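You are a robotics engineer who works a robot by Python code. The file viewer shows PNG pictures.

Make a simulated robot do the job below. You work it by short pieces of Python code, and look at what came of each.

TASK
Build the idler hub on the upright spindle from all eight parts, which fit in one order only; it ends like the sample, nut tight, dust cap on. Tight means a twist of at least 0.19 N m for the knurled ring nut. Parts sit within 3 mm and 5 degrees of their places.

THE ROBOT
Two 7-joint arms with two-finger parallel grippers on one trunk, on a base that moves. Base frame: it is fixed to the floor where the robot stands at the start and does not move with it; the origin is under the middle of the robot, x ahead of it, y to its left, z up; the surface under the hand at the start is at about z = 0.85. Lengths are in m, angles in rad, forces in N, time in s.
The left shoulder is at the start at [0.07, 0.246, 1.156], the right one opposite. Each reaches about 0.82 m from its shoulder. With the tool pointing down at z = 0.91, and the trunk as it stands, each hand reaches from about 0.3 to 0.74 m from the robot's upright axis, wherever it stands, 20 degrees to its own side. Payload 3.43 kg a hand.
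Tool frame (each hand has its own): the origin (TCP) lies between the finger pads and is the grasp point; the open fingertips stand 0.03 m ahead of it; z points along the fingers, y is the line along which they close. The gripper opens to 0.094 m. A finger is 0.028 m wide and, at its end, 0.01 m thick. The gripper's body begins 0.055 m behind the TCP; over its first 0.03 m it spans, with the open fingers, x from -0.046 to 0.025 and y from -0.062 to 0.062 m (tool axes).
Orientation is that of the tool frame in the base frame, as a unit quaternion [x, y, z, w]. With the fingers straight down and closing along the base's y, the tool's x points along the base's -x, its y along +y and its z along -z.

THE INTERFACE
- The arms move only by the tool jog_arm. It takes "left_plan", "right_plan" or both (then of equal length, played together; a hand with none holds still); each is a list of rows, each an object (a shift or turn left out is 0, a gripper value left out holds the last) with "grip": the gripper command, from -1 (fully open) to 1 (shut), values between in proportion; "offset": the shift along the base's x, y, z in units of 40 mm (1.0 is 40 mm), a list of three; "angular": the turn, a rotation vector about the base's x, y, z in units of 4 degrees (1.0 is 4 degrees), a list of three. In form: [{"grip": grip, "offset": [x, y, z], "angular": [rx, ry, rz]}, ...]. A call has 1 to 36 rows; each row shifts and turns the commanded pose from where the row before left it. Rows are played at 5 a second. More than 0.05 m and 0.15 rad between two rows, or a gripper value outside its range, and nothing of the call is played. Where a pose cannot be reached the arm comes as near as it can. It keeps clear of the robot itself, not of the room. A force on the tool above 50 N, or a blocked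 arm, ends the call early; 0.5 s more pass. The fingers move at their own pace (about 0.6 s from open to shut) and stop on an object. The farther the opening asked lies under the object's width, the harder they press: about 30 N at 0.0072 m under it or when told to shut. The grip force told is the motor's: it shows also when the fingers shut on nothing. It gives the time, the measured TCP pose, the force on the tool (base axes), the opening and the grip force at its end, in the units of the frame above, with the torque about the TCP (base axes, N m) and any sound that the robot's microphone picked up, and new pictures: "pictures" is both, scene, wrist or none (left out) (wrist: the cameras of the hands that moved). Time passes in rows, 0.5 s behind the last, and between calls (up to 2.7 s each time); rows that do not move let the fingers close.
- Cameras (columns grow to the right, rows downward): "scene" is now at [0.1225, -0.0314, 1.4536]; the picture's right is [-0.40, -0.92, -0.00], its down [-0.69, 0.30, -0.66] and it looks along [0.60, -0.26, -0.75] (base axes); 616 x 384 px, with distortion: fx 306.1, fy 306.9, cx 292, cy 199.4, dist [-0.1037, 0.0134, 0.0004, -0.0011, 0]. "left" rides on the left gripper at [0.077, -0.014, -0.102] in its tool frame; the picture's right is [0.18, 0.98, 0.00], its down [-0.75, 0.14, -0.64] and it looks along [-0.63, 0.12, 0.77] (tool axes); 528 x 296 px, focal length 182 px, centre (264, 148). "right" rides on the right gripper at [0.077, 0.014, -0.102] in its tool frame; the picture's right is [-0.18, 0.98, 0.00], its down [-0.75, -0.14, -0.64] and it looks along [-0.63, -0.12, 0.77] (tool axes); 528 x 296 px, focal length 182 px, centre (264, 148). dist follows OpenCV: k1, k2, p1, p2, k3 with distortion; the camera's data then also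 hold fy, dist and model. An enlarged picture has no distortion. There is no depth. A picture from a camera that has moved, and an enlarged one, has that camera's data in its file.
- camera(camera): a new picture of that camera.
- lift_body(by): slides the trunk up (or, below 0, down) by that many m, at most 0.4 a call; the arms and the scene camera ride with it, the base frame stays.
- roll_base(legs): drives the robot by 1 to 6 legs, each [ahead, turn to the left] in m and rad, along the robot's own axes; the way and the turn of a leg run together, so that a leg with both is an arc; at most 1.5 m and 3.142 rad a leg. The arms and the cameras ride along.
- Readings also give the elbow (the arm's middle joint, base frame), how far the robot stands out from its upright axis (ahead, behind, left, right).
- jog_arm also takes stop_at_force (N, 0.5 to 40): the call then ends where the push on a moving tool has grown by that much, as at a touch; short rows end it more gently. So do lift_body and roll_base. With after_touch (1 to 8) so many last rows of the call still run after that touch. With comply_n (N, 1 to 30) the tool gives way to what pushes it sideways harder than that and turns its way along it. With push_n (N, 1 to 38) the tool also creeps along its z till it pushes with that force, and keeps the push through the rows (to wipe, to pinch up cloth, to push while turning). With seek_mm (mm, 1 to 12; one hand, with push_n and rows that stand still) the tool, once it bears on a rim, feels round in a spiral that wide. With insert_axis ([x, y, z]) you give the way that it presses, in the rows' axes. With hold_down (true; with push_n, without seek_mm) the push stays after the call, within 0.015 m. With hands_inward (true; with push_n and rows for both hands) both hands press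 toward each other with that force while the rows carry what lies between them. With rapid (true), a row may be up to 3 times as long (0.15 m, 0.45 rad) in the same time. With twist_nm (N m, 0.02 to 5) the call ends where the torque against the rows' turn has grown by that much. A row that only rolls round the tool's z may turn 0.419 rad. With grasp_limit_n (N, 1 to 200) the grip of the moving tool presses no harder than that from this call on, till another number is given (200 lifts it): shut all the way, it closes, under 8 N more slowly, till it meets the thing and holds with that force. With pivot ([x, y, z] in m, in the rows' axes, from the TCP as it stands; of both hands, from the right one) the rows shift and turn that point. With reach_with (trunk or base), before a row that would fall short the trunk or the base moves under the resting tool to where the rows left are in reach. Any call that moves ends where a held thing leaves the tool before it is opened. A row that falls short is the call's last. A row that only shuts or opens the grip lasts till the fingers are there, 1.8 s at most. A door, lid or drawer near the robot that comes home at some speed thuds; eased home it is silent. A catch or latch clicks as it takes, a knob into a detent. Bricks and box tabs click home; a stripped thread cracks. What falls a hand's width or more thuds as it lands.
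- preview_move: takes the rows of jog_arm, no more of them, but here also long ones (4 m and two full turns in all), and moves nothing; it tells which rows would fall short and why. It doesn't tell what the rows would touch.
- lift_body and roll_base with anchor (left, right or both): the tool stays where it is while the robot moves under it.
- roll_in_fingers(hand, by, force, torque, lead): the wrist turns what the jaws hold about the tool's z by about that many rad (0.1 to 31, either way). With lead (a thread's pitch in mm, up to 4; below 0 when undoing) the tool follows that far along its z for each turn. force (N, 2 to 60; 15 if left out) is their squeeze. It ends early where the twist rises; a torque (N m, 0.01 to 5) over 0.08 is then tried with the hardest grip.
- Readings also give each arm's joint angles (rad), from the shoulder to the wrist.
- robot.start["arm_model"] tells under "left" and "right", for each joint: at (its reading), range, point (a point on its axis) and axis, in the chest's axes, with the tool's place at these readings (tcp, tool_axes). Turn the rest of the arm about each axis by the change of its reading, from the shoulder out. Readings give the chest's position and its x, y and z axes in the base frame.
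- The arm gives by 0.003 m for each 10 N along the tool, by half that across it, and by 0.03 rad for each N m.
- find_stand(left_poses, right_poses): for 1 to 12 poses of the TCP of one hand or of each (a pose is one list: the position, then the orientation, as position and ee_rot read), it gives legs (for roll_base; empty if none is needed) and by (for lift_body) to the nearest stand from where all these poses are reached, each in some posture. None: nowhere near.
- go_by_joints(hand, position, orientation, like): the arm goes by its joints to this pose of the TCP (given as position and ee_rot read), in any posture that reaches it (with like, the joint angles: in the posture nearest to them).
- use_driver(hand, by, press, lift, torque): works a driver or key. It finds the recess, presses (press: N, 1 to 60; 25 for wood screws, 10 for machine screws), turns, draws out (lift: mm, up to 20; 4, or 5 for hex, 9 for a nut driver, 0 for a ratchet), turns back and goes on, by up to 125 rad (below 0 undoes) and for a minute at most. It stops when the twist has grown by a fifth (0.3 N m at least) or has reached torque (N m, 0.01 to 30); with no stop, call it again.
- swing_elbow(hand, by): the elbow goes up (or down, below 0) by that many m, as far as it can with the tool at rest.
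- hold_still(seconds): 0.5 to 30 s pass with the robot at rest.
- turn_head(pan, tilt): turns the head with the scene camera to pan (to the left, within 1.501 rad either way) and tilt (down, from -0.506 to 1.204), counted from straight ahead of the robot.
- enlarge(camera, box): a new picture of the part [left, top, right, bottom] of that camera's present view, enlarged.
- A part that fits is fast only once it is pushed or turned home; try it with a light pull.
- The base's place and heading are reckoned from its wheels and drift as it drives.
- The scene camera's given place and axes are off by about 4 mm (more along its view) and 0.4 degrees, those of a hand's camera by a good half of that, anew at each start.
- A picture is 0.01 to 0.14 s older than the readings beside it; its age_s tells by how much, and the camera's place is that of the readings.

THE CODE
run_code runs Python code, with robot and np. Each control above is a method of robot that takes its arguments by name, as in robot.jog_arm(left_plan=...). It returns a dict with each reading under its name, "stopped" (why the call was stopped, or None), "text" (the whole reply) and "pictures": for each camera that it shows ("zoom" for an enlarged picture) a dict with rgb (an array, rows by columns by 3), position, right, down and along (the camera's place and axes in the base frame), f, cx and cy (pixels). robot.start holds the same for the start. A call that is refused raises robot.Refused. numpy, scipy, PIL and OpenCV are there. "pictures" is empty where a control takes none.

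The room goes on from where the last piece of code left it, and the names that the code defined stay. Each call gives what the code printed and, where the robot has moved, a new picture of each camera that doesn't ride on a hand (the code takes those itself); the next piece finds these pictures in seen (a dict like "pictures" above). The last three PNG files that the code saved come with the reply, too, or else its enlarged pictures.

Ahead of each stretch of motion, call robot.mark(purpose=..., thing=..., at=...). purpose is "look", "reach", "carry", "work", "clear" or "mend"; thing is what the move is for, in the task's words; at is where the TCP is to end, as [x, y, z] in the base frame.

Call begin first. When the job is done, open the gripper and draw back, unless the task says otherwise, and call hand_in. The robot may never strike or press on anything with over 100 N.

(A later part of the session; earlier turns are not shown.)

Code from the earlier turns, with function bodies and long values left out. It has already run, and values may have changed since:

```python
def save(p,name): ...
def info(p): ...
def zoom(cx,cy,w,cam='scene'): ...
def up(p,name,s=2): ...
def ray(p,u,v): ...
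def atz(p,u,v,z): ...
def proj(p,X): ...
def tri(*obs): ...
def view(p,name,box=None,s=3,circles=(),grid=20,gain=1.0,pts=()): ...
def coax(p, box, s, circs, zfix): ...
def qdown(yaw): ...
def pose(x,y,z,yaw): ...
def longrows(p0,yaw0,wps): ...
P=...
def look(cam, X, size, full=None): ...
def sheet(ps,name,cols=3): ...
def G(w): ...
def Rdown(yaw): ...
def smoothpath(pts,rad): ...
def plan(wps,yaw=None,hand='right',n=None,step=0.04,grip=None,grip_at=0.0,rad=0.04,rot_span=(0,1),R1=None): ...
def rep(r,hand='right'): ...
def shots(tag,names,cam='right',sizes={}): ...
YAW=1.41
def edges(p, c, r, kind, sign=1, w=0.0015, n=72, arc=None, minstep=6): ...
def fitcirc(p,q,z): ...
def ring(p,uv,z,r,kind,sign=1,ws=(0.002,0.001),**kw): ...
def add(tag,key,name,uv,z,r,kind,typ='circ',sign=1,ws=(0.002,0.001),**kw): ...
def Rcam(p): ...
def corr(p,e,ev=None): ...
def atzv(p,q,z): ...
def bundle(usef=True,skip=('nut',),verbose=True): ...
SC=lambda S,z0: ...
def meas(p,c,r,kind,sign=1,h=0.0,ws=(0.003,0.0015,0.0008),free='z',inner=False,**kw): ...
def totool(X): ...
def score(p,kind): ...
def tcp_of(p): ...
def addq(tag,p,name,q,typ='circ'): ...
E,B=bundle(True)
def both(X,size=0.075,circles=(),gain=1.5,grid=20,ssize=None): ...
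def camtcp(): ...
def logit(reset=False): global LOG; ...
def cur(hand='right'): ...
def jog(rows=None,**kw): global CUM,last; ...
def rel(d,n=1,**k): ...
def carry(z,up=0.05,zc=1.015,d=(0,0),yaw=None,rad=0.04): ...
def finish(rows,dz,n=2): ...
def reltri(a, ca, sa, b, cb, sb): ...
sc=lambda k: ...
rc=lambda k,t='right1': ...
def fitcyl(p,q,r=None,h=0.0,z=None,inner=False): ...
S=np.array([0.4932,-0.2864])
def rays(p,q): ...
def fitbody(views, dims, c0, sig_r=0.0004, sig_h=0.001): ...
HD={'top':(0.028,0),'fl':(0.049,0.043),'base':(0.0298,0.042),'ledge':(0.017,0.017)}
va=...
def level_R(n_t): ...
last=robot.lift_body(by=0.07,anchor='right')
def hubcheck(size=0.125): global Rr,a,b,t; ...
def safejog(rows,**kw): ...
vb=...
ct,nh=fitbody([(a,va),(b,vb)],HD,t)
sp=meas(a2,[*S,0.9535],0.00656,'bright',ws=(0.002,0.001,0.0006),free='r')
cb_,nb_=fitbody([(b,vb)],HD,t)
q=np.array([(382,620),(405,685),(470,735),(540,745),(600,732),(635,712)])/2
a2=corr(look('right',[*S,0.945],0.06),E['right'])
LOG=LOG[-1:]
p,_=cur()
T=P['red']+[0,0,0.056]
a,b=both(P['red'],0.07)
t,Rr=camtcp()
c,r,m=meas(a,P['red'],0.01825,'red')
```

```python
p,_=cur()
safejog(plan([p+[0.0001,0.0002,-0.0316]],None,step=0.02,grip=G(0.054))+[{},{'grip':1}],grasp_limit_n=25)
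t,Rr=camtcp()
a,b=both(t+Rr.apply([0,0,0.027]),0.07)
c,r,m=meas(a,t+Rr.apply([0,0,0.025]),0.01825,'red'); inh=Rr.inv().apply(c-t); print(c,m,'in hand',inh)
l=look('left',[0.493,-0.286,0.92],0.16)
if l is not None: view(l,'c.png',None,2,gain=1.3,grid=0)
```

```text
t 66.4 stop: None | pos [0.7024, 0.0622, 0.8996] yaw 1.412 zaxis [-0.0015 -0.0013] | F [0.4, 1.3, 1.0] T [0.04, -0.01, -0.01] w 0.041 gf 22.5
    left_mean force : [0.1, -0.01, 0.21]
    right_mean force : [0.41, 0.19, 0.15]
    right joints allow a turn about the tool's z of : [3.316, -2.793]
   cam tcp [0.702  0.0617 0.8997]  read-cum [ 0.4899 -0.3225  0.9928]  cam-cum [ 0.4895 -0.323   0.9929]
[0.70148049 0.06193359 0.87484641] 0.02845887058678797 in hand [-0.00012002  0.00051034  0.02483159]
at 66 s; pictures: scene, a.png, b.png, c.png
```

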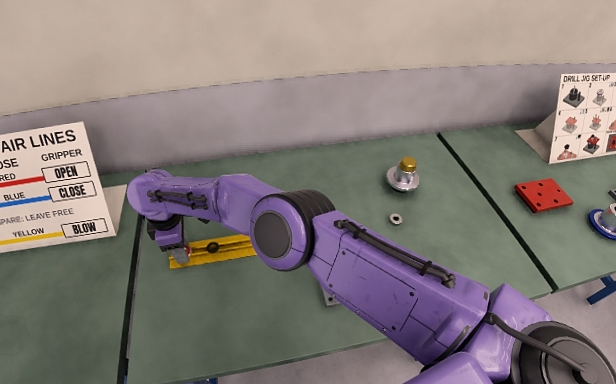

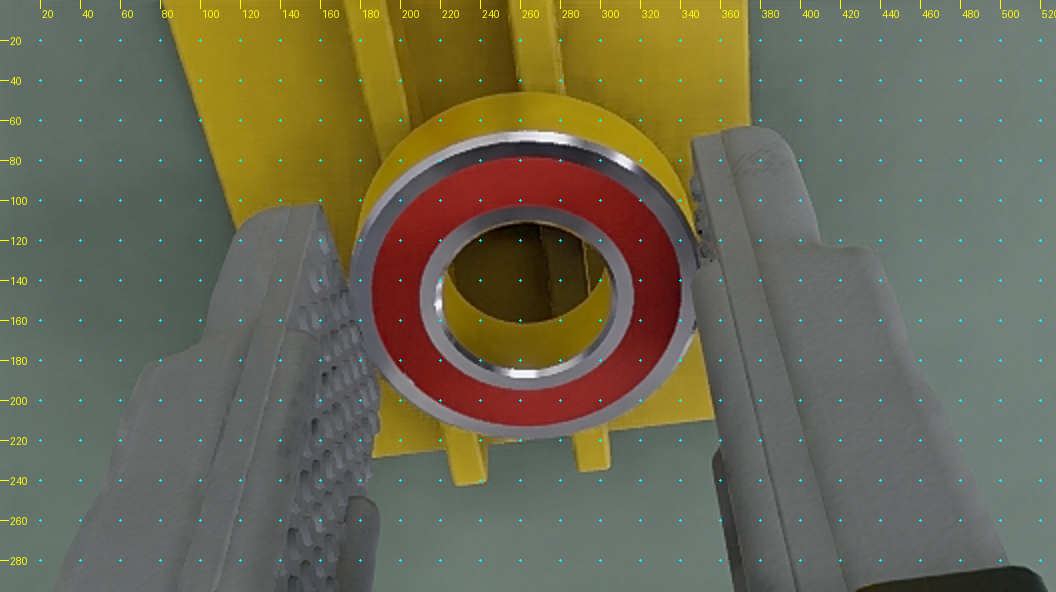

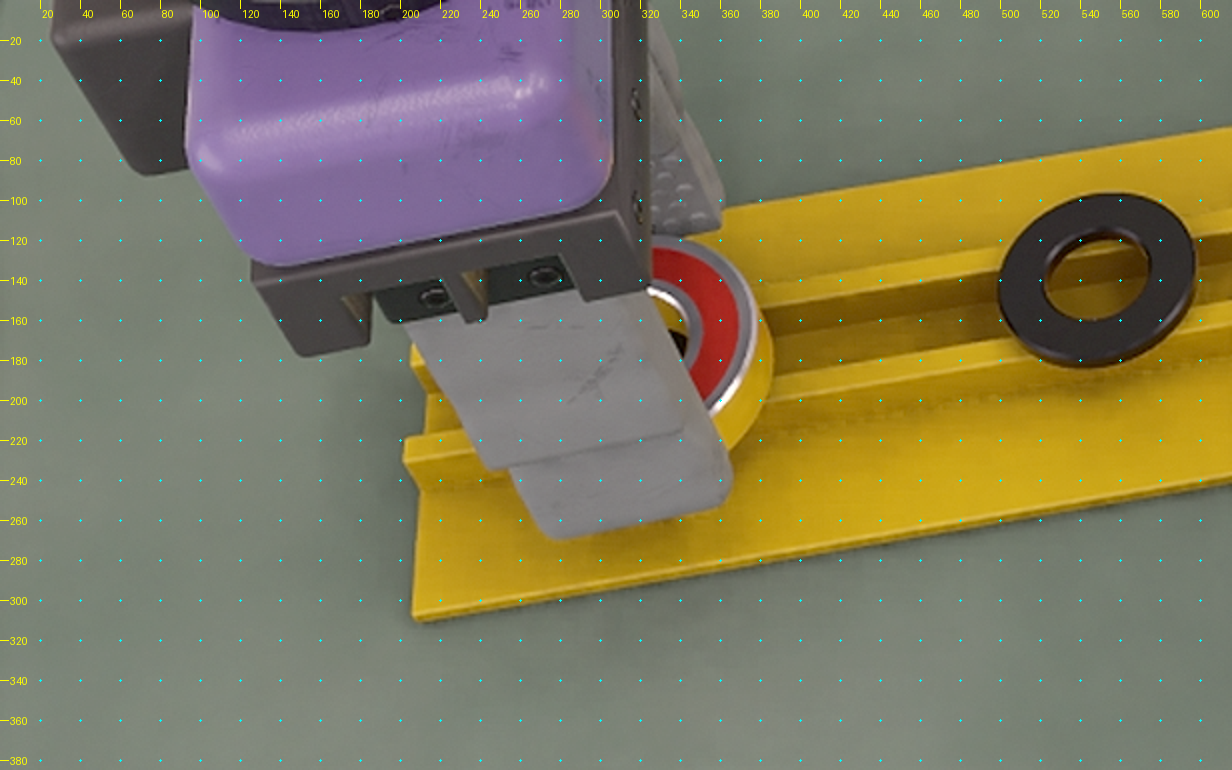

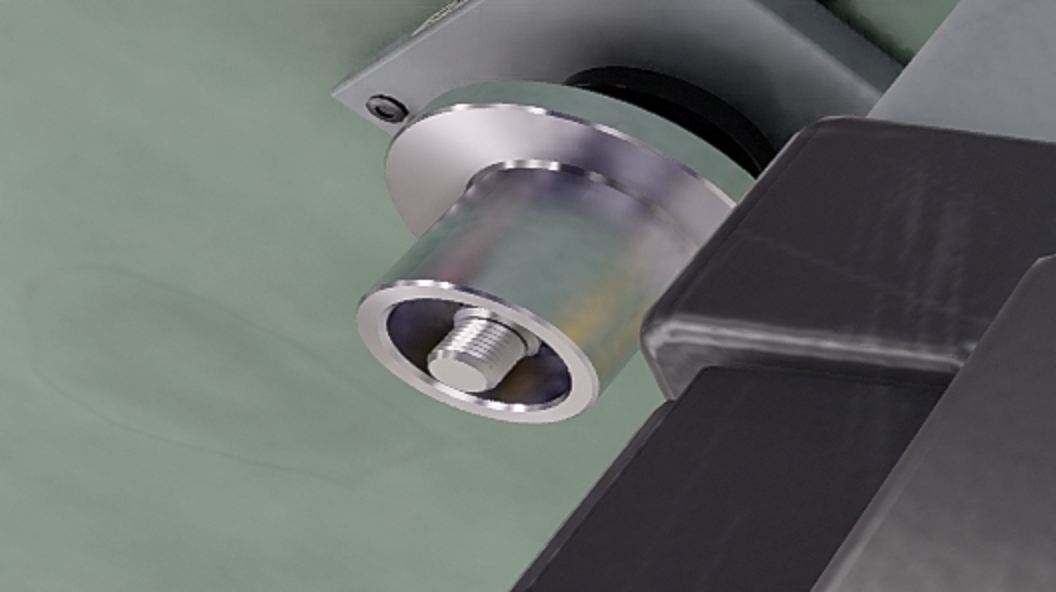

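```python
S=np.array([0.4934,-0.2862])
robot.mark(purpose='carry',thing='outer bearing (red)',at=[float(S[0]),float(S[1]),0.976])
safejog(finish(carry(0.999,up=0.06,zc=1.022),0.012))
print(last['right_joint angles'],last['right_elbow'])
t,Rr=camtcp()
a,b=both([*S,0.952],0.07)
c,r,m=meas(a,t+Rr.apply([0,0,0.025]),0.01825,'red'); inh=Rr.inv().apply(c-t); print(c,m,'in hand',inh)
```

```text
t 70.1 stop: None | pos [0.4935, -0.2868, 0.9879] yaw 1.412 zaxis [ 0.0013 -0.0015] | F [-0.1, -0.4, -0.9] T [0.02, -0.01, 0.01] w 0.041 gf 23.1
    right joints allow a turn about the tool's z of : [4.189, -2.793]
   cam tcp [ 0.4939 -0.2874  0.9867]  read-cum [ 0.49   -0.3231  0.9939]  cam-cum [ 0.4904 -0.3237  0.9928]
[2.712, 0.524, 0.028, 2.288, -0.78, -0.702, -0.578] [0.3173, -0.3905, 1.4429]
[ 0.49350276 -0.28725078  0.96171561] 0.041693152600955824 in hand [-5.02083863e-05  4.77461989e-04  2.50205995e-02]
at 70 s; pictures: scene, a.png, b.png
```

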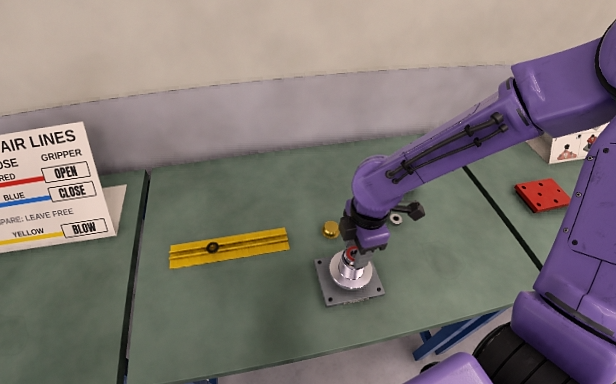

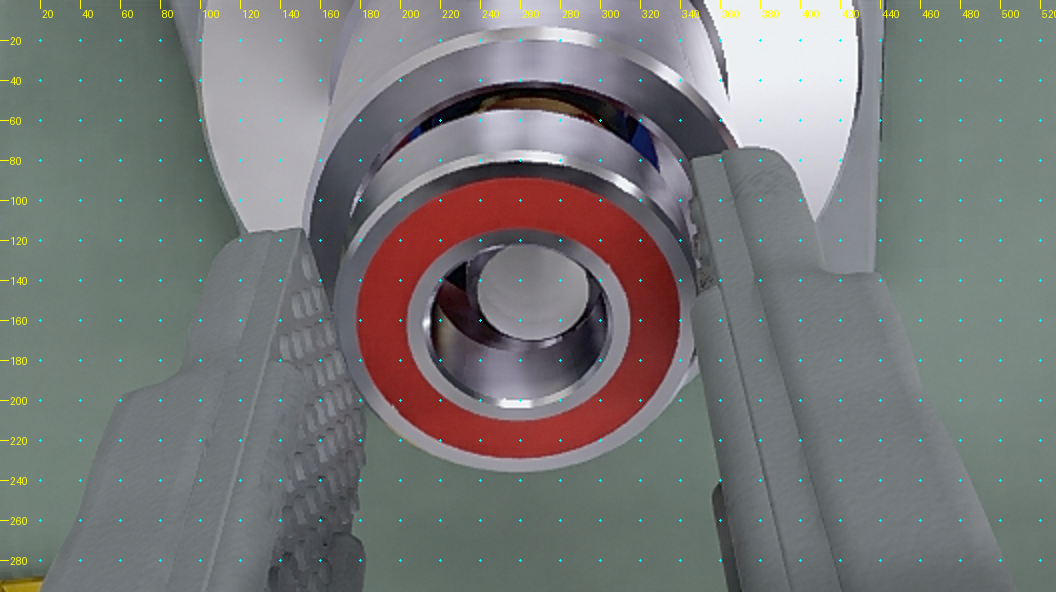

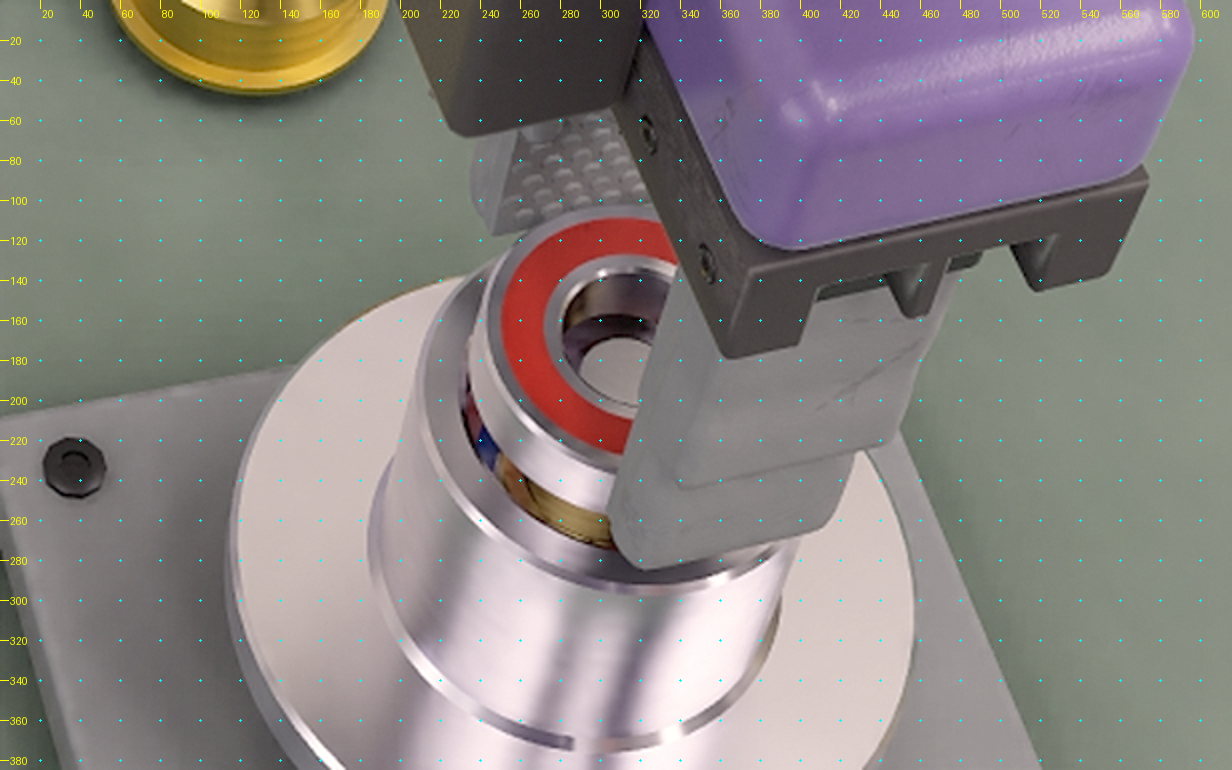

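```python
q=np.array([(477,290),(492,258),(533,243),(574,258),(589,292),(573,326),(533,341),(493,326)])/2
sa=fitcyl(a,q,z=c[2]); print(sa); s1=fitcyl(a,q,r=0.00656); print(s1,s1[0]-c)
q=np.array([(578,370),(592,347),(622,337),(648,341),(590,392),(625,406)])/2
sb=fitcyl(b,q,z=c[2]); print(sb)
q=np.array([(501,325),(520,265),(565,229),(622,218),(668,224),(518,385),(560,430),(620,455)])/2
cb=fitcyl(b,q,z=c[2]); print(cb)
print(reltri(a,c,sa[0],b,cb[0],sb[0]))
q=np.array([(303,225),(330,140),(400,62),(460,35),(528,26),(600,37),(680,82),(735,140)])/2
ha=fitcyl(a,q,z=c[2]); 
q=np.array([(414,385),(430,320),(470,275),(435,465),(500,545),(580,585),(660,596),(740,577),(785,545)])/2
hb=fitcyl(b,q,z=c[2]); print(ha,hb,reltri(a,c,ha[0],b,cb[0],hb[0]))
```

```text
(array([ 0.49040156, -0.29105159,  0.96171561]), np.float64(0.006181247667990269), 0.010188291985758872)
(array([ 0.49183714, -0.28676621,  0.95389191]), 0.00656, 0.010754155815961444) [-0.00166562  0.00048458 -0.0078237 ]
(array([ 0.49009388, -0.28038798,  0.96171561]), np.float64(0.00529184586458096), 0.043219983215412455)
(array([ 0.49317614, -0.28584138,  0.96171561]), np.float64(0.018746393841469804), 0.04779359750553894)
(array([-0.00036321,  0.00125895, -0.00869048]), array([0.00167147]))
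(array([ 0.48912001, -0.29572911,  0.96171561]), np.float64(0.024425602435413363), 0.1070757163892759) (array([ 0.48503437, -0.27787027,  0.96171561]), np.float64(0.027231453656437137), 0.055395686949698264) (array([-0.00107903,  0.00032076, -0.01702741]), array([0.00051345]))
at 70 s; pictures: none, as the robot has not moved
```

```python
safejog(rel([-0.0015,0.0004,-0.001],1)+rel([0,0,-0.015],6),stop_at_force=5)
t,Rr=camtcp()
a,b=both([*S,0.948],0.07)
c,r,m=meas(a,t+Rr.apply([0,0,0.025]),0.01825,'red'); inh=Rr.inv().apply(c-t); print(c,m,'in hand',inh)
l=look('left',[0.493,-0.286,0.945],0.1); view(l,'c.png',None,2,gain=1.3,grid=0)
```

```text
t 72.1 stop: stopped in row 7 (right hand): the force on the tool changed by as much as was asked; the commanded pose now lies on the row's line, as far along as the tool got | pos [0.4927, -0.2859, 0.9749] yaw 1.412 zaxis [0.0043 0.0011] | F [1.2, -0.7, -0.4] T [-0.02, -0.02, -0.01] w 0.041 gf 22.5
    right joints allow a turn about the tool's z of : [4.363, -2.793]
    stopped in row 7 (right hand) : the force on the tool changed by as much as was asked; the commanded pose now lies on the row's line, as far along as the tool got
   cam tcp [ 0.4925 -0.2861  0.9759]  read-cum [ 0.4907 -0.3226  0.9969]  cam-cum [ 0.4904 -0.3228  0.9979]
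[ 0.49215323 -0.28606648  0.95096936] 0.0658044612667436 in hand [3.95295899e-05 4.74663701e-04 2.48801640e-02]
at 72 s; pictures: scene, a.png, b.png, c.png
```

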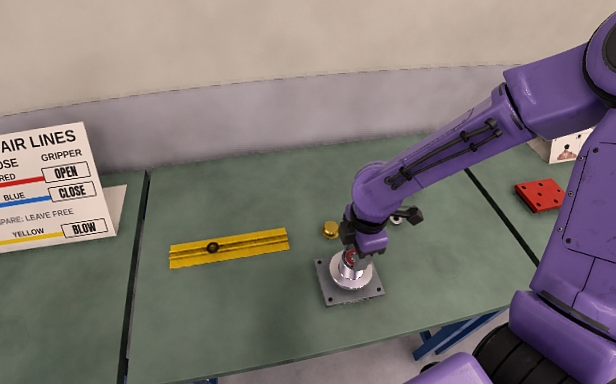

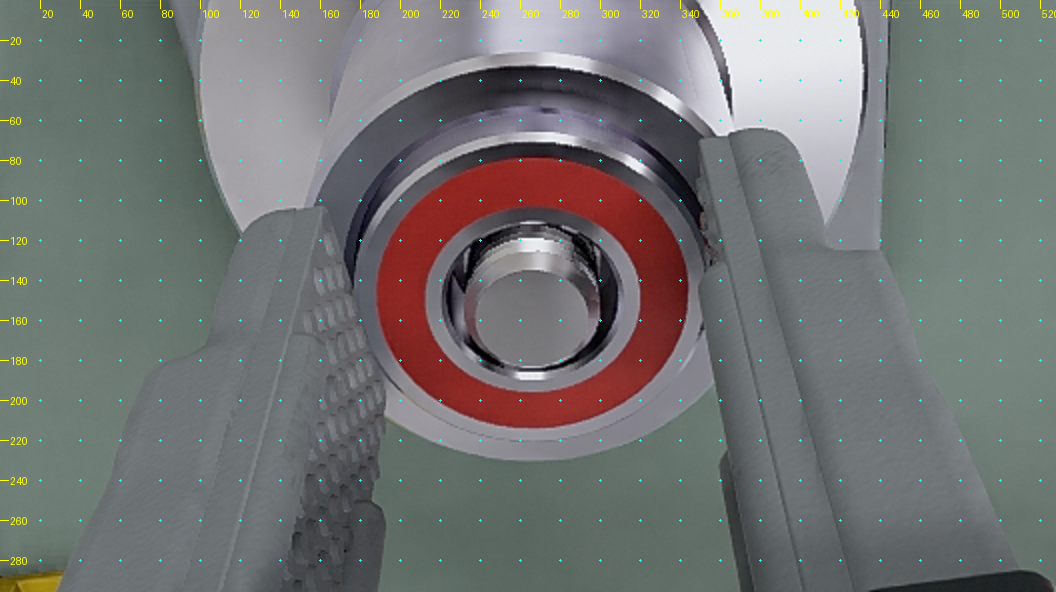

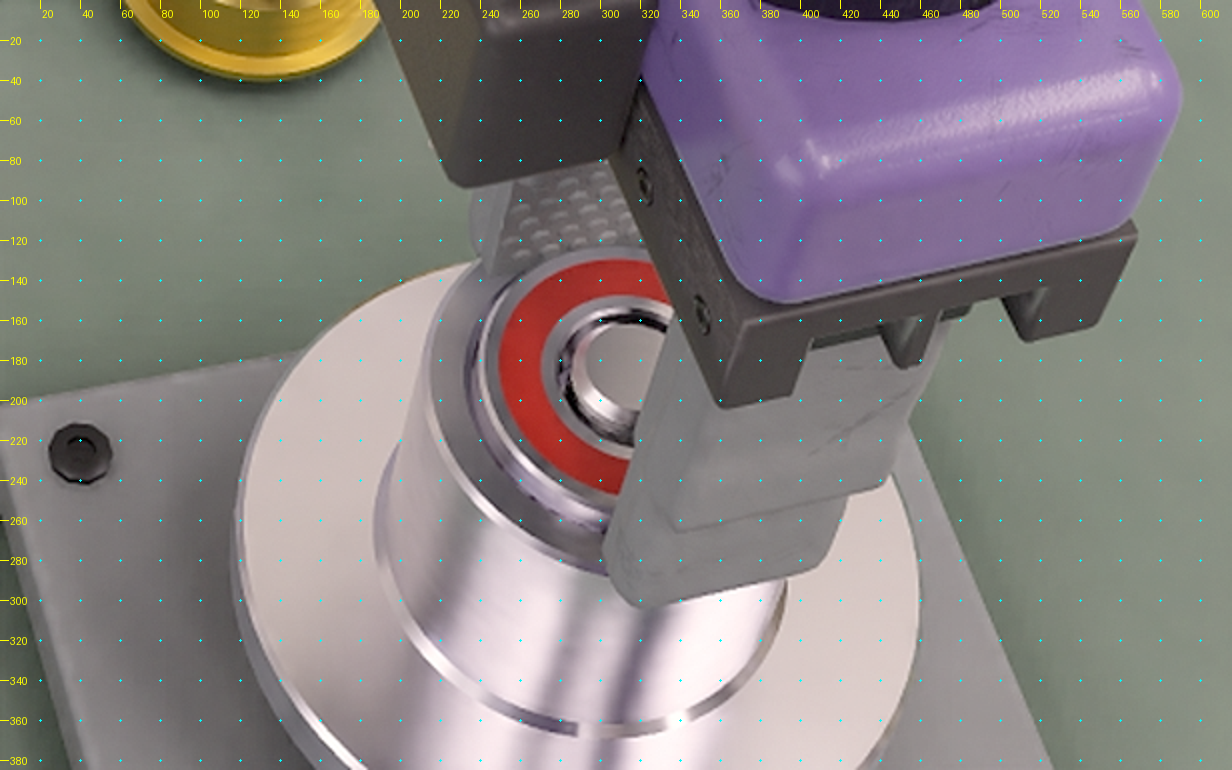

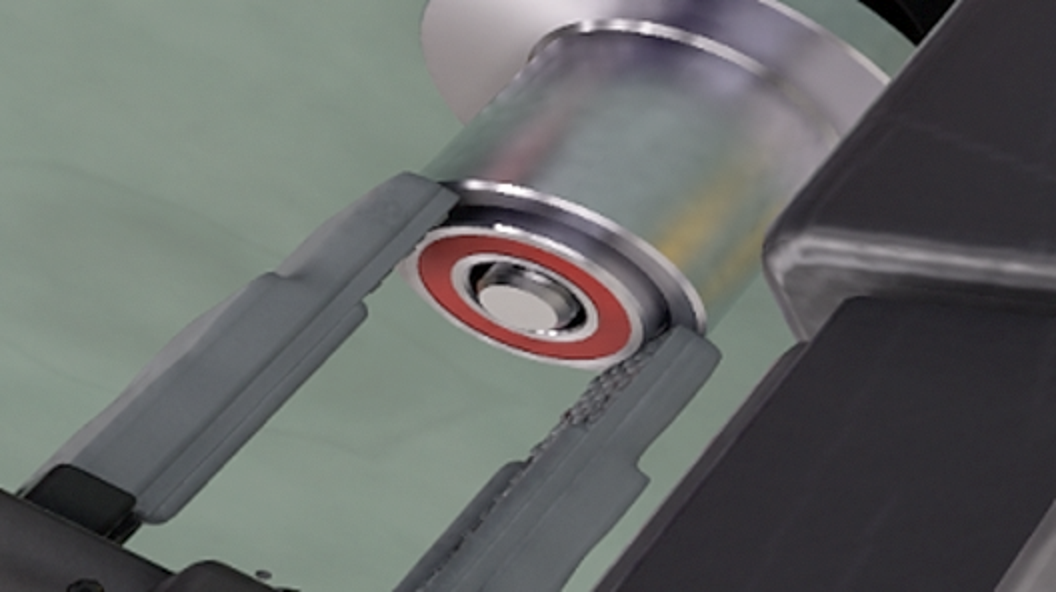

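```python
robot.mark(purpose='clear',thing='outer bearing (red)',at=[0.4927,-0.286,0.9755])
jog([{'grip':G(0.050)}])
t,Rr=camtcp()
a,b=both([*S,0.944],0.07)
c,r,m=meas(a,t+Rr.apply([0,0.0005,0.0365]),0.01825,'red',minstep=15); inh=Rr.inv().apply(c-t); print(c,m,'in hand',inh)
l=look('left',[0.493,-0.286,0.945],0.1); view(l,'c.png',None,2,gain=1.3,grid=0)
```

```text
t 72.6 stop: None | pos [0.4917, -0.2866, 0.9751] yaw 1.412 zaxis [ 0.0056 -0.0004] | F [0.0, 0.8, 0.4] T [0.0, 0.01, 0.02] w 0.0502 gf 0.1
    left_mean force : [-0.23, 0.03, 0.12]
    right_mean force : [0.14, -0.06, 0.91]
    right joints allow a turn about the tool's z of : [4.363, -2.793]
   cam tcp [ 0.4911 -0.2868  0.9757]  read-cum [ 0.4897 -0.3233  0.9971]  cam-cum [ 0.489  -0.3235  0.9977]
[ 0.49292654 -0.28695329  0.94361716] 0.054380164652924584 in hand [-5.64042974e-05 -1.69827726e-03  3.20883873e-02]
at 73 s; pictures: scene, a.png, b.png, c.png
```

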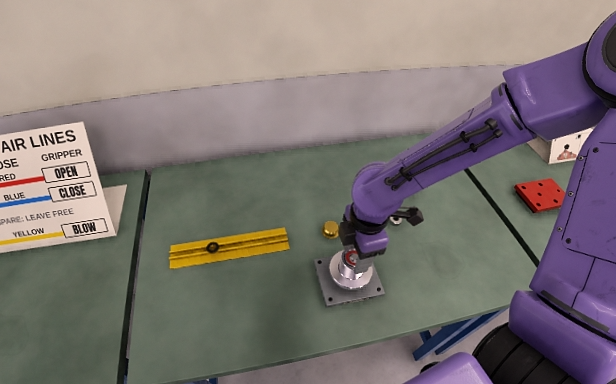

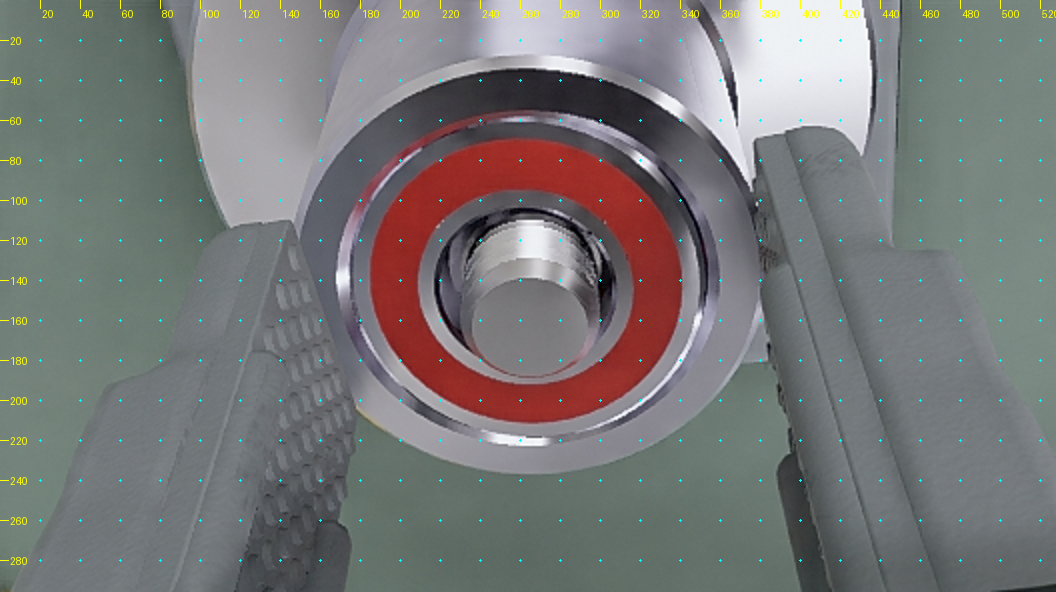

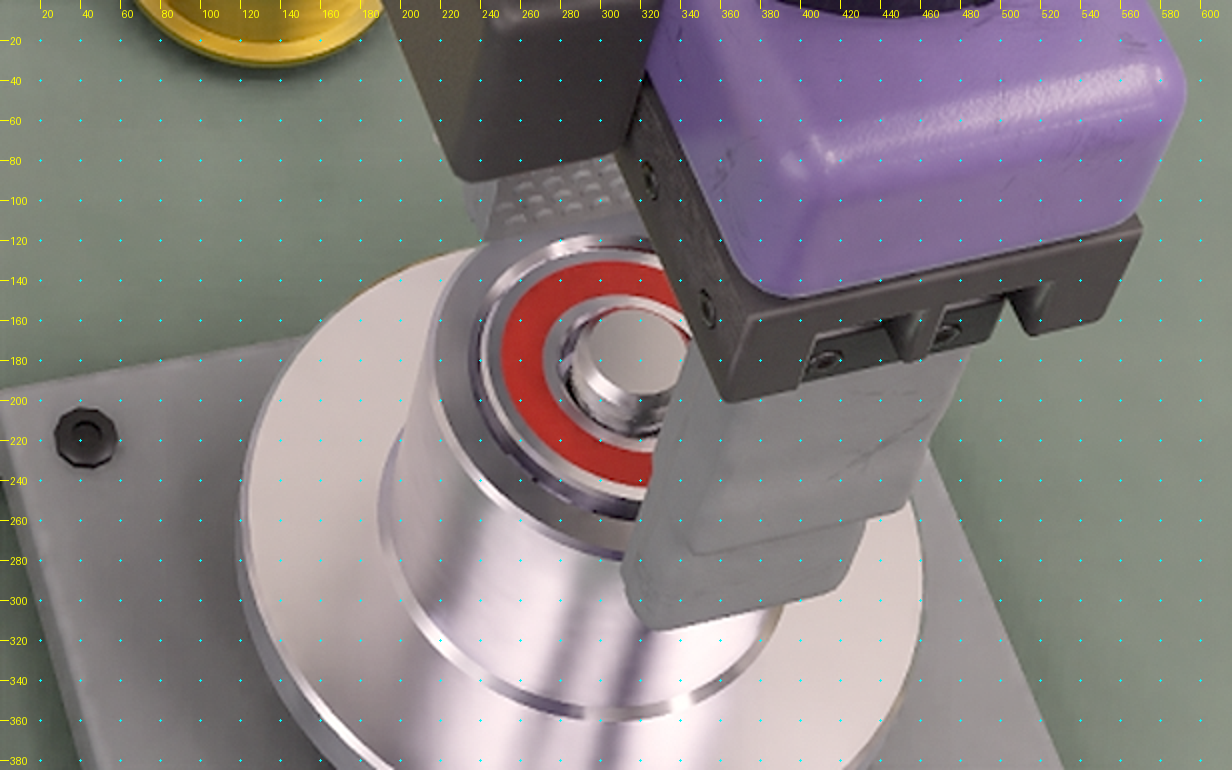

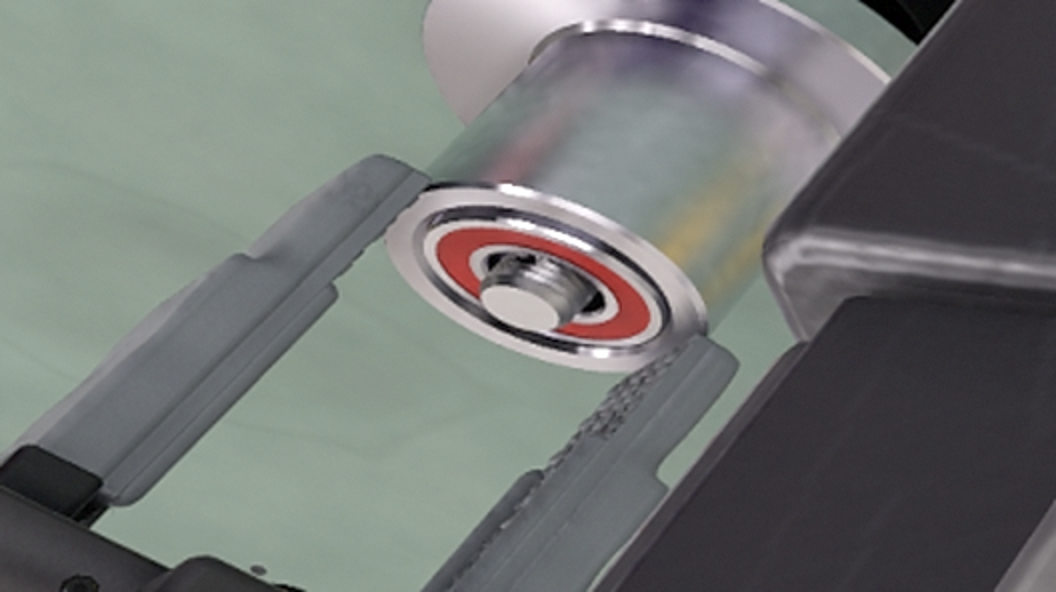

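```python
t,Rr=camtcp()
a,b=both([*S,0.944],0.055,ssize=0.07)
c,r,m=meas(a,t+Rr.apply([0,-0.0015,0.033]),0.01825,'red',minstep=15); print(c,m,a['age_s'])
qo=edges(a,c,0.01825,'red',1,0.001,minstep=15); qi=edges(a,c,0.0125,'red',-1,0.001,minstep=15)
print(fitcyl(a,qi,z=c[2]))
cb=meas(b,c,0.01825,'red',minstep=15,free='r',arc=(0.2,3.3)); print(cb)
qob=edges(b,cb[0],cb[1],'red',1,0.001,minstep=15,arc=(0.2,3.3),n=30)
fitbody([(a,{'o':qo*2})],{'o':(0.01825,0)},c,sig_r=0.00003)
fitbody([(a,{'o':qo*2}),(b,{'o':qob*2})],{'o':(0.01825,0)},c,sig_r=0.00003)
sp=meas(a,[c[0],c[1],0.9537],0.00656,'bright',ws=(0.001,0.0006)); print(sp)
```

```text
[ 0.49249753 -0.28771517  0.94567318] 0.09406981573843072 0.042
(array([ 0.49258658, -0.28717266,  0.94567318]), np.float64(0.012782605259287013), 0.16641671800034663)
(array([ 0.49330995, -0.28620202,  0.94567318]), np.float64(0.01788448064811807), 0.08420181989444997)
top [ 0.4924 -0.2877  0.9463] tilt [ 0.0217 -0.0605] +- [0.0001 0.0002 0.0004 0.0078 0.0085] shift [0. 0. 0.] cost 3.5
{'o': (np.float64(36.5), np.float64(0.0))}
top [ 0.4924 -0.2877  0.9463] tilt [ 0.0248 -0.0619] +- [0.0001 0.0002 0.0004 0.0064 0.0083] shift [ 0.4  1.6 -0.6] cost 10.4
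{'o': (np.float64(36.5), np.float64(0.0))}
(array([ 0.49190092, -0.2873373 ,  0.95413007]), 0.00656, 0.07366274406610256)
at 73 s; pictures: a.png, b.png
```

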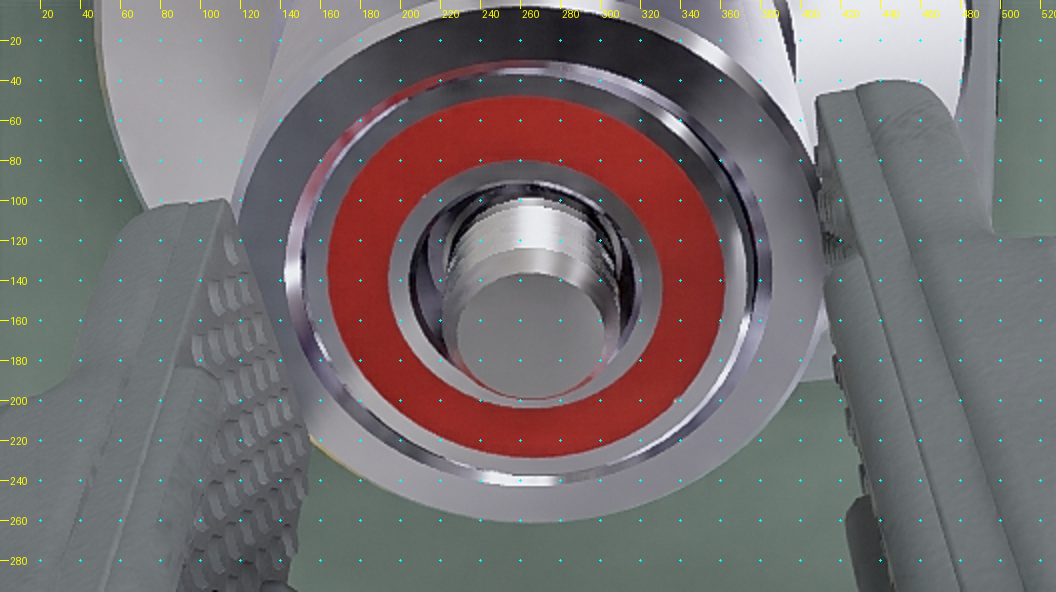

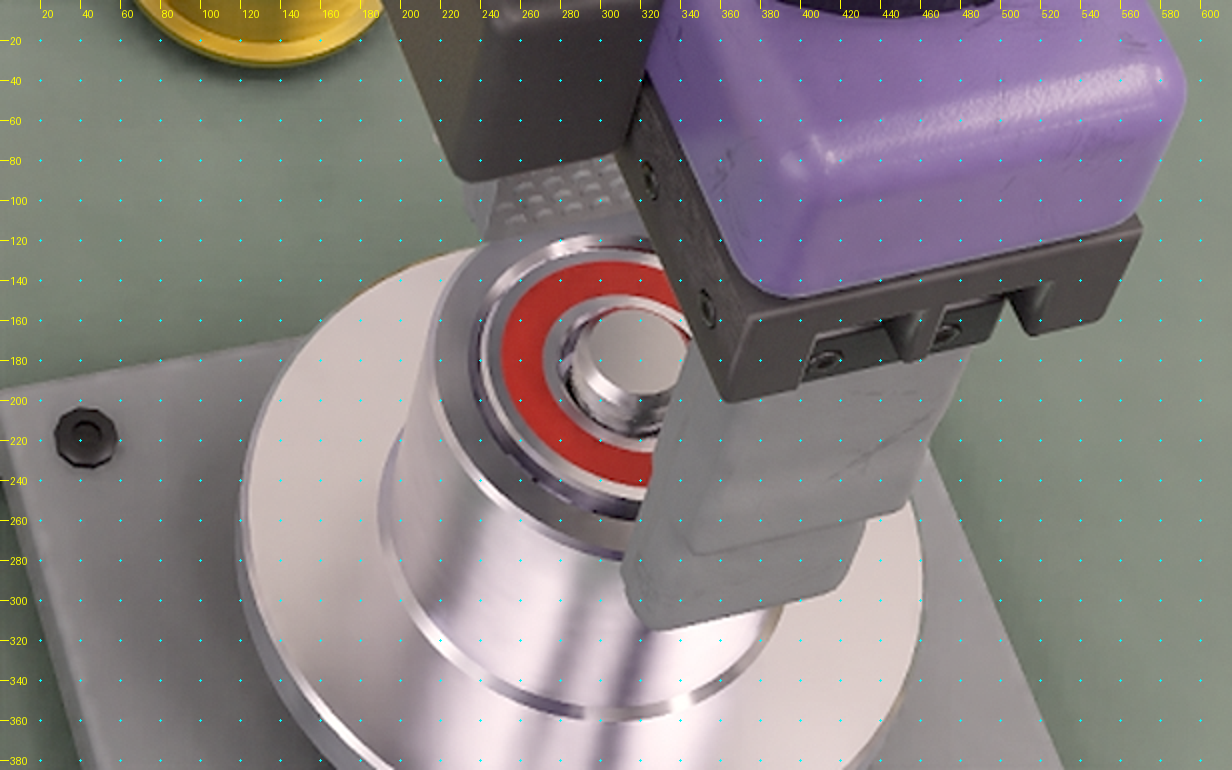

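```python
print(sp[0]-t, Rr.apply([0,0,0.022]))
robot.mark(purpose='mend',thing='outer bearing (red)',at=[0.4927,-0.2866,0.9755])
jog(rel([0.0011,-0.0003,0.005],1))
t,Rr=camtcp()
a,b=both([*S,0.944],0.055,ssize=0.07)
def redpose(z0):
    c,r,m=meas(a,[t[0],t[1],z0],0.01825,'red',minstep=15,ws=(0.004,0.002,0.001)); qo=edges(a,c,0.01825,'red',1,0.001,minstep=15)
    return fitbody([(a,{'o':qo*2})],{'o':(0.01825,0)},c,sig_r=0.00003)
redpose(0.944);
```

```text
[ 0.00083786 -0.00056901 -0.02156582] [ 1.21337745e-04  1.52241428e-05 -2.19996601e-02]
t 73.3 stop: None | pos [0.4928, -0.2853, 0.9813] yaw 1.412 zaxis [ 0.0056 -0.0004] | F [-0.3, 0.5, -0.4] T [0.01, 0.01, 0.02] w 0.0502 gf 0.1
    right joints allow a turn about the tool's z of : [4.363, -2.793]
   cam tcp [ 0.4925 -0.2871  0.9805]  read-cum [ 0.4897 -0.3217  0.9983]  cam-cum [ 0.4894 -0.3235  0.9976]
top [ 0.4926 -0.2874  0.946 ] tilt [ 0.0273 -0.0796] +- [0.0001 0.0002 0.0004 0.0077 0.0077] shift [0. 0. 0.] cost 1.6
{'o': (np.float64(36.5), np.float64(0.0))}
at 73 s; pictures: scene, a.png, b.png
```

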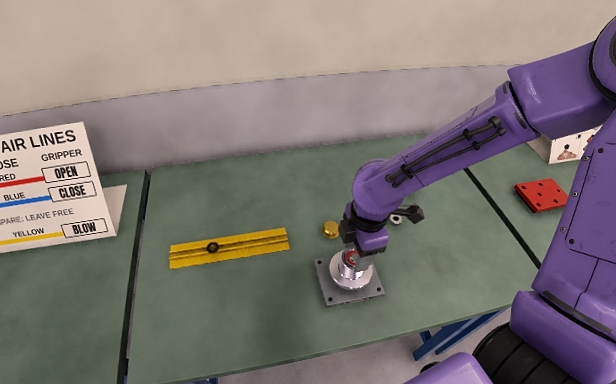

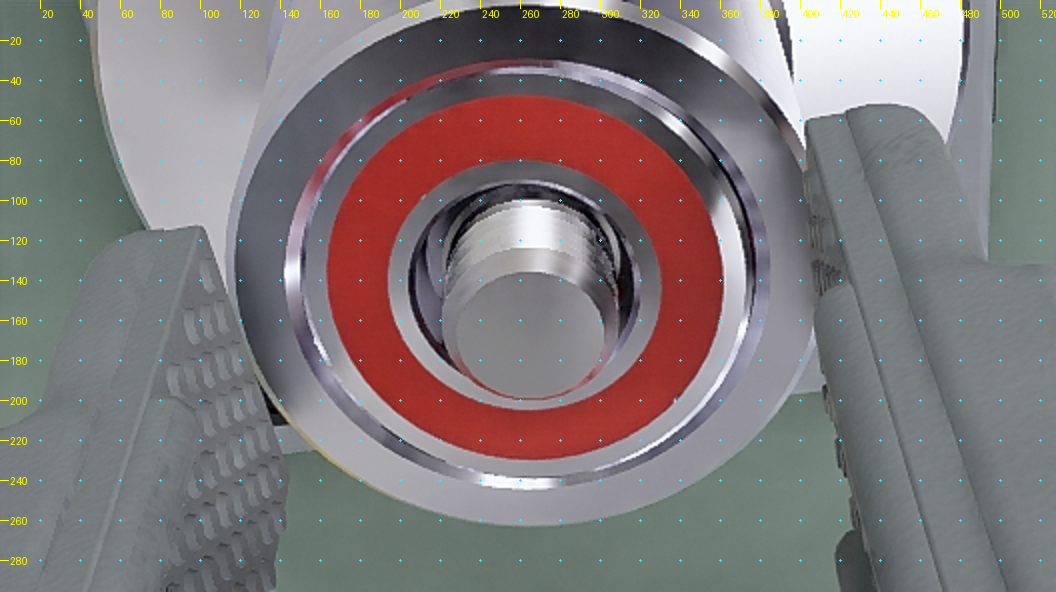

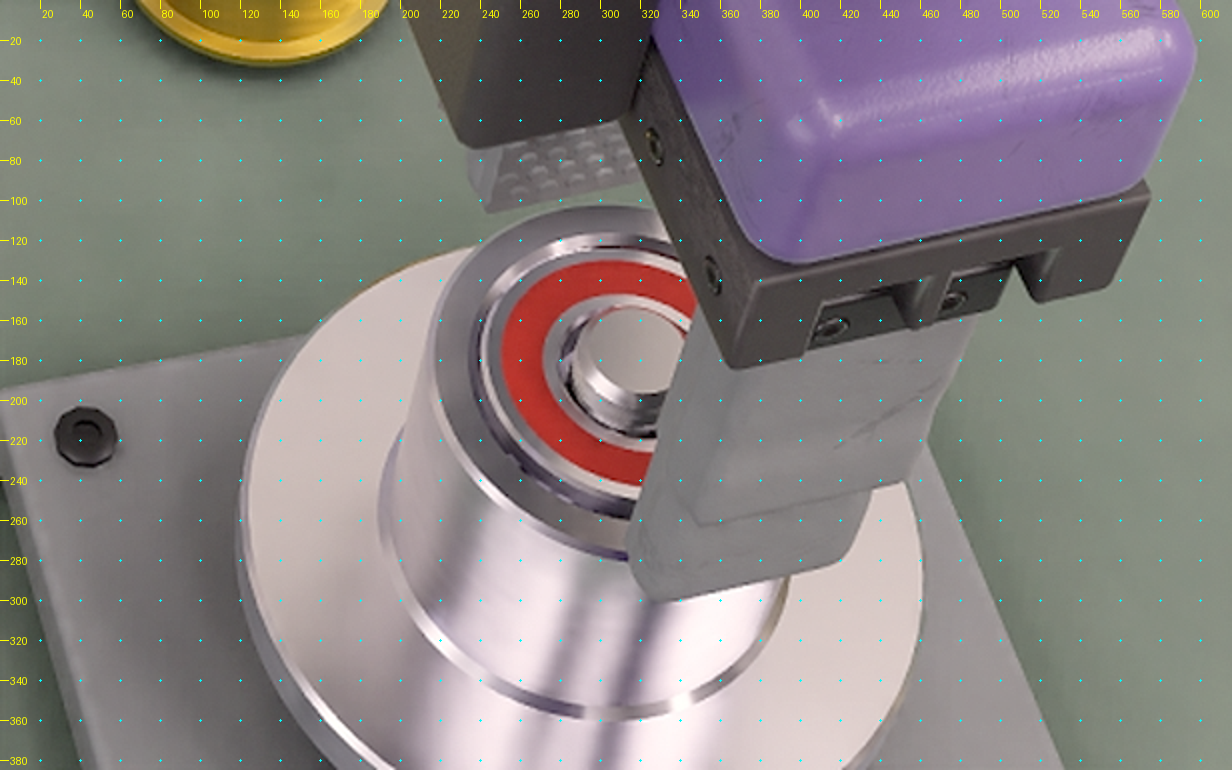

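```python
jog([{'grip':G(0.0205),'offset':[0,0.0015/0.04,0]},{}]+rel([0,0,-0.010],5),stop_at_force=8)
t,Rr=camtcp()
a,b=both([*S,0.944],0.055,ssize=0.07)
l=look('left',[0.493,-0.286,0.945],0.1); view(l,'c.png',None,2,gain=1.3,grid=0)
```

```text
t 75.4 stop: stopped in row 7 (right hand): the force on the tool changed by as much as was asked; the commanded pose now lies on the row's line, as far along as the tool got | pos [0.4928, -0.2848, 0.9751] yaw 1.412 zaxis [ 0.0028 -0.0002] | F [0.4, -0.2, 0.9] T [-0.02, -0.02, 0.02] w 0.0208 gf 0.0
    right joints allow a turn about the tool's z of : [4.363, -2.793]
    stopped in row 7 (right hand) : the force on the tool changed by as much as was asked; the commanded pose now lies on the row's line, as far along as the tool got
   cam tcp [ 0.4926 -0.2856  0.9758]  read-cum [ 0.4897 -0.3227  1.0021]  cam-cum [ 0.4895 -0.3235  1.0028]
at 75 s; pictures: scene, a.png, b.png, c.png
```

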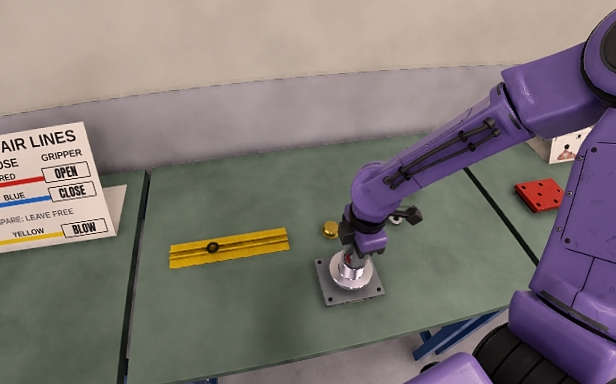

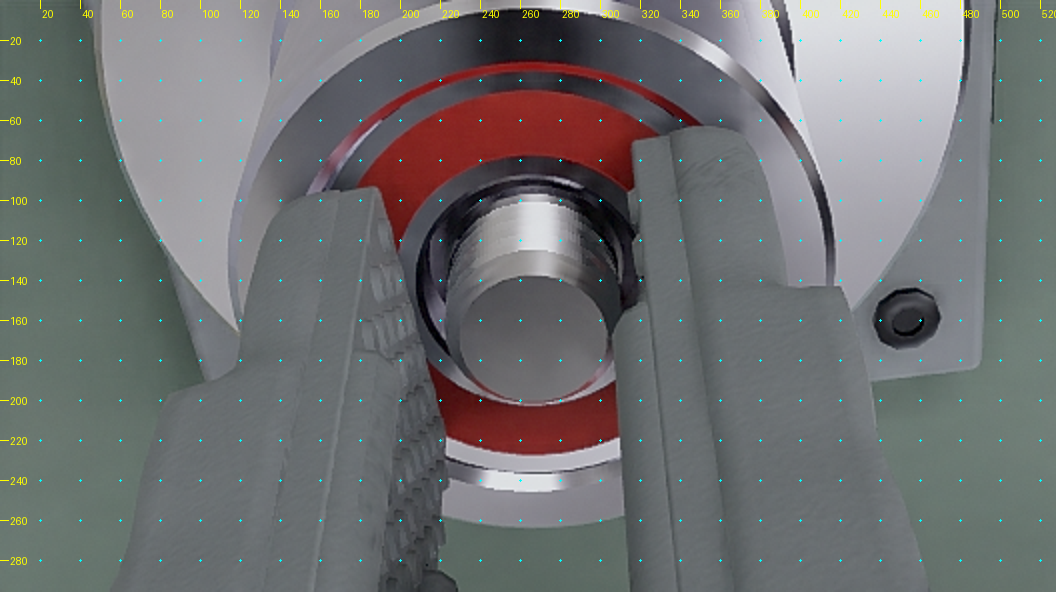

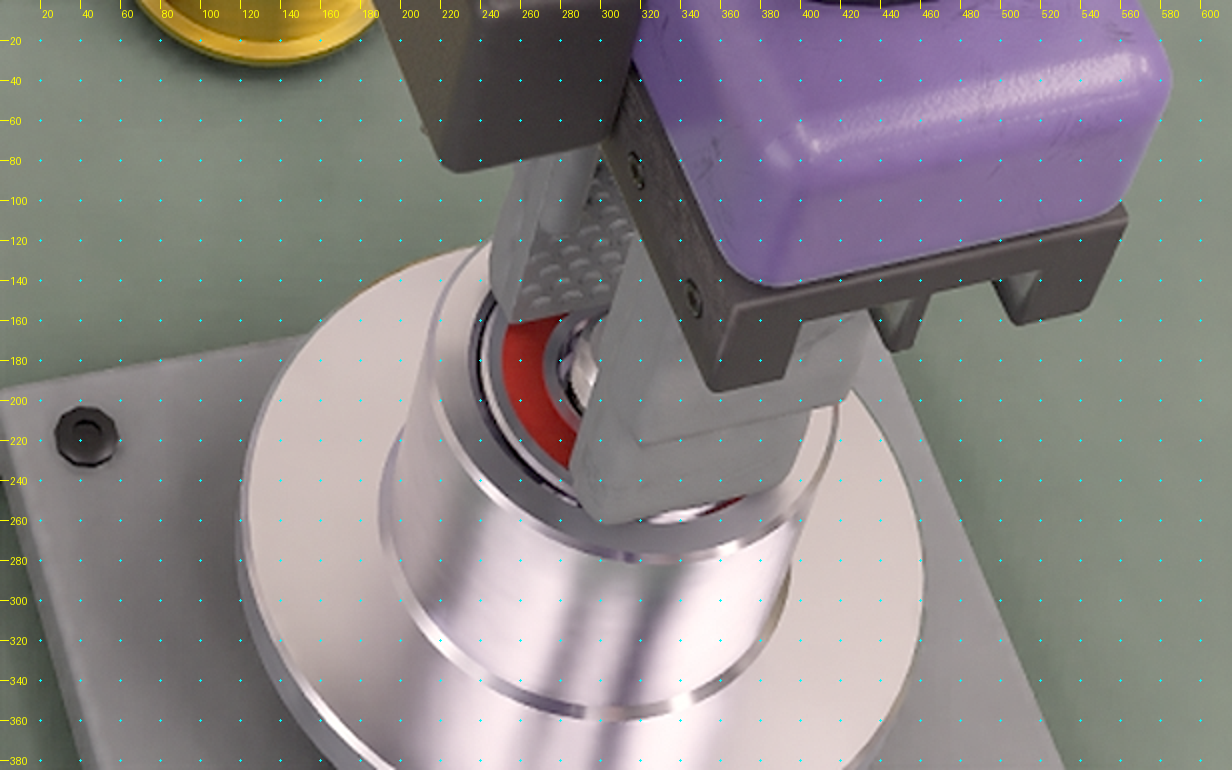

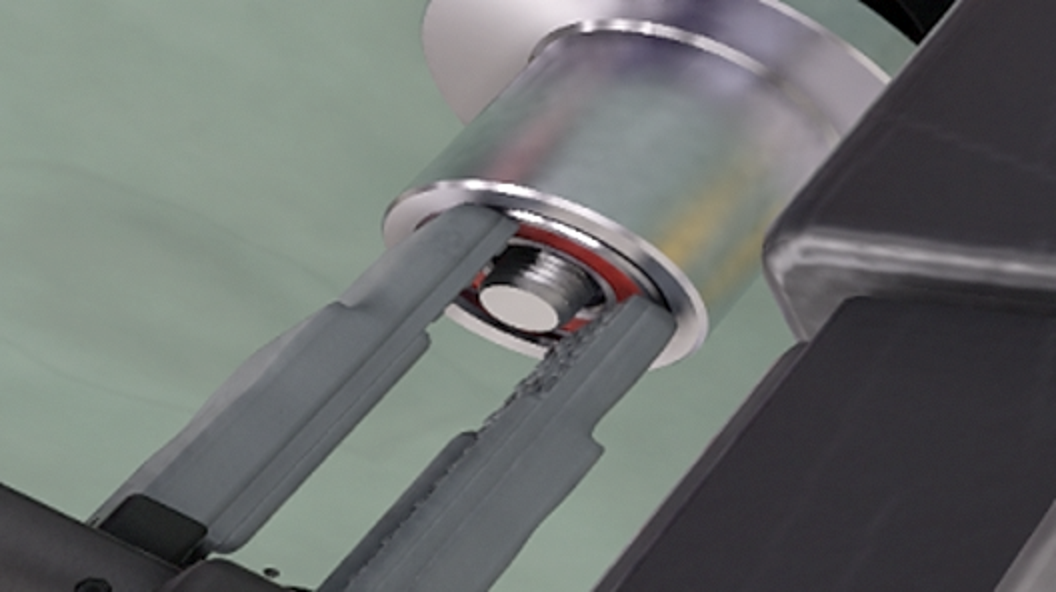

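```python
va_={'o':[(362,180),(400,138),(460,103),(530,90),(600,102),(645,127),(450,437),(490,451),(533,455),(580,449),(615,438)],
'i':[(403,240),(440,188),(485,163),(530,156),(580,164),(625,192)]}
vb_={'o':[(510,326),(503,365),(512,410),(535,445),(565,468)],'i':[(555,320),(543,360),(552,398),(575,425)]}
fitbody([(a,va_)],{'o':(0.01825,0),'i':(0.0127,0)},[t[0],t[1],0.944],sig_r=0.00005,sig_h=0.00005)
fitbody([(a,va_),(b,vb_)],{'o':(0.01825,0),'i':(0.0127,0)},[t[0],t[1],0.944],sig_r=0.00005,sig_h=0.00005)
sp=meas(a,[0.4921,-0.2872,0.954],0.00656,'bright',ws=(0.001,0.0006)); print(sp,sp[0]-t)
```

```text
top [ 0.4923 -0.2862  0.9435] tilt [-0.0175 -0.0946] +- [0.0004 0.0009 0.0019 0.0242 0.0364] shift [-0.  0.  0.] cost 2.1
{'o': (np.float64(36.5), np.float64(0.0)), 'i': (np.float64(25.3), np.float64(-0.0))}
top [ 0.4921 -0.2868  0.9446] tilt [-0.0291 -0.0673] +- [0.0004 0.0008 0.0016 0.023  0.0282] shift [ 0.2  0.8 -0. ] cost 10.2
{'o': (np.float64(36.6), np.float64(0.0)), 'i': (np.float64(25.3), np.float64(-0.0))}
(array([ 0.49167736, -0.28751344,  0.95512885]), 0.00656, 0.12221243548109702) [-0.00096491 -0.0018852  -0.02066456]
at 75 s; pictures: none, as the robot has not moved
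```

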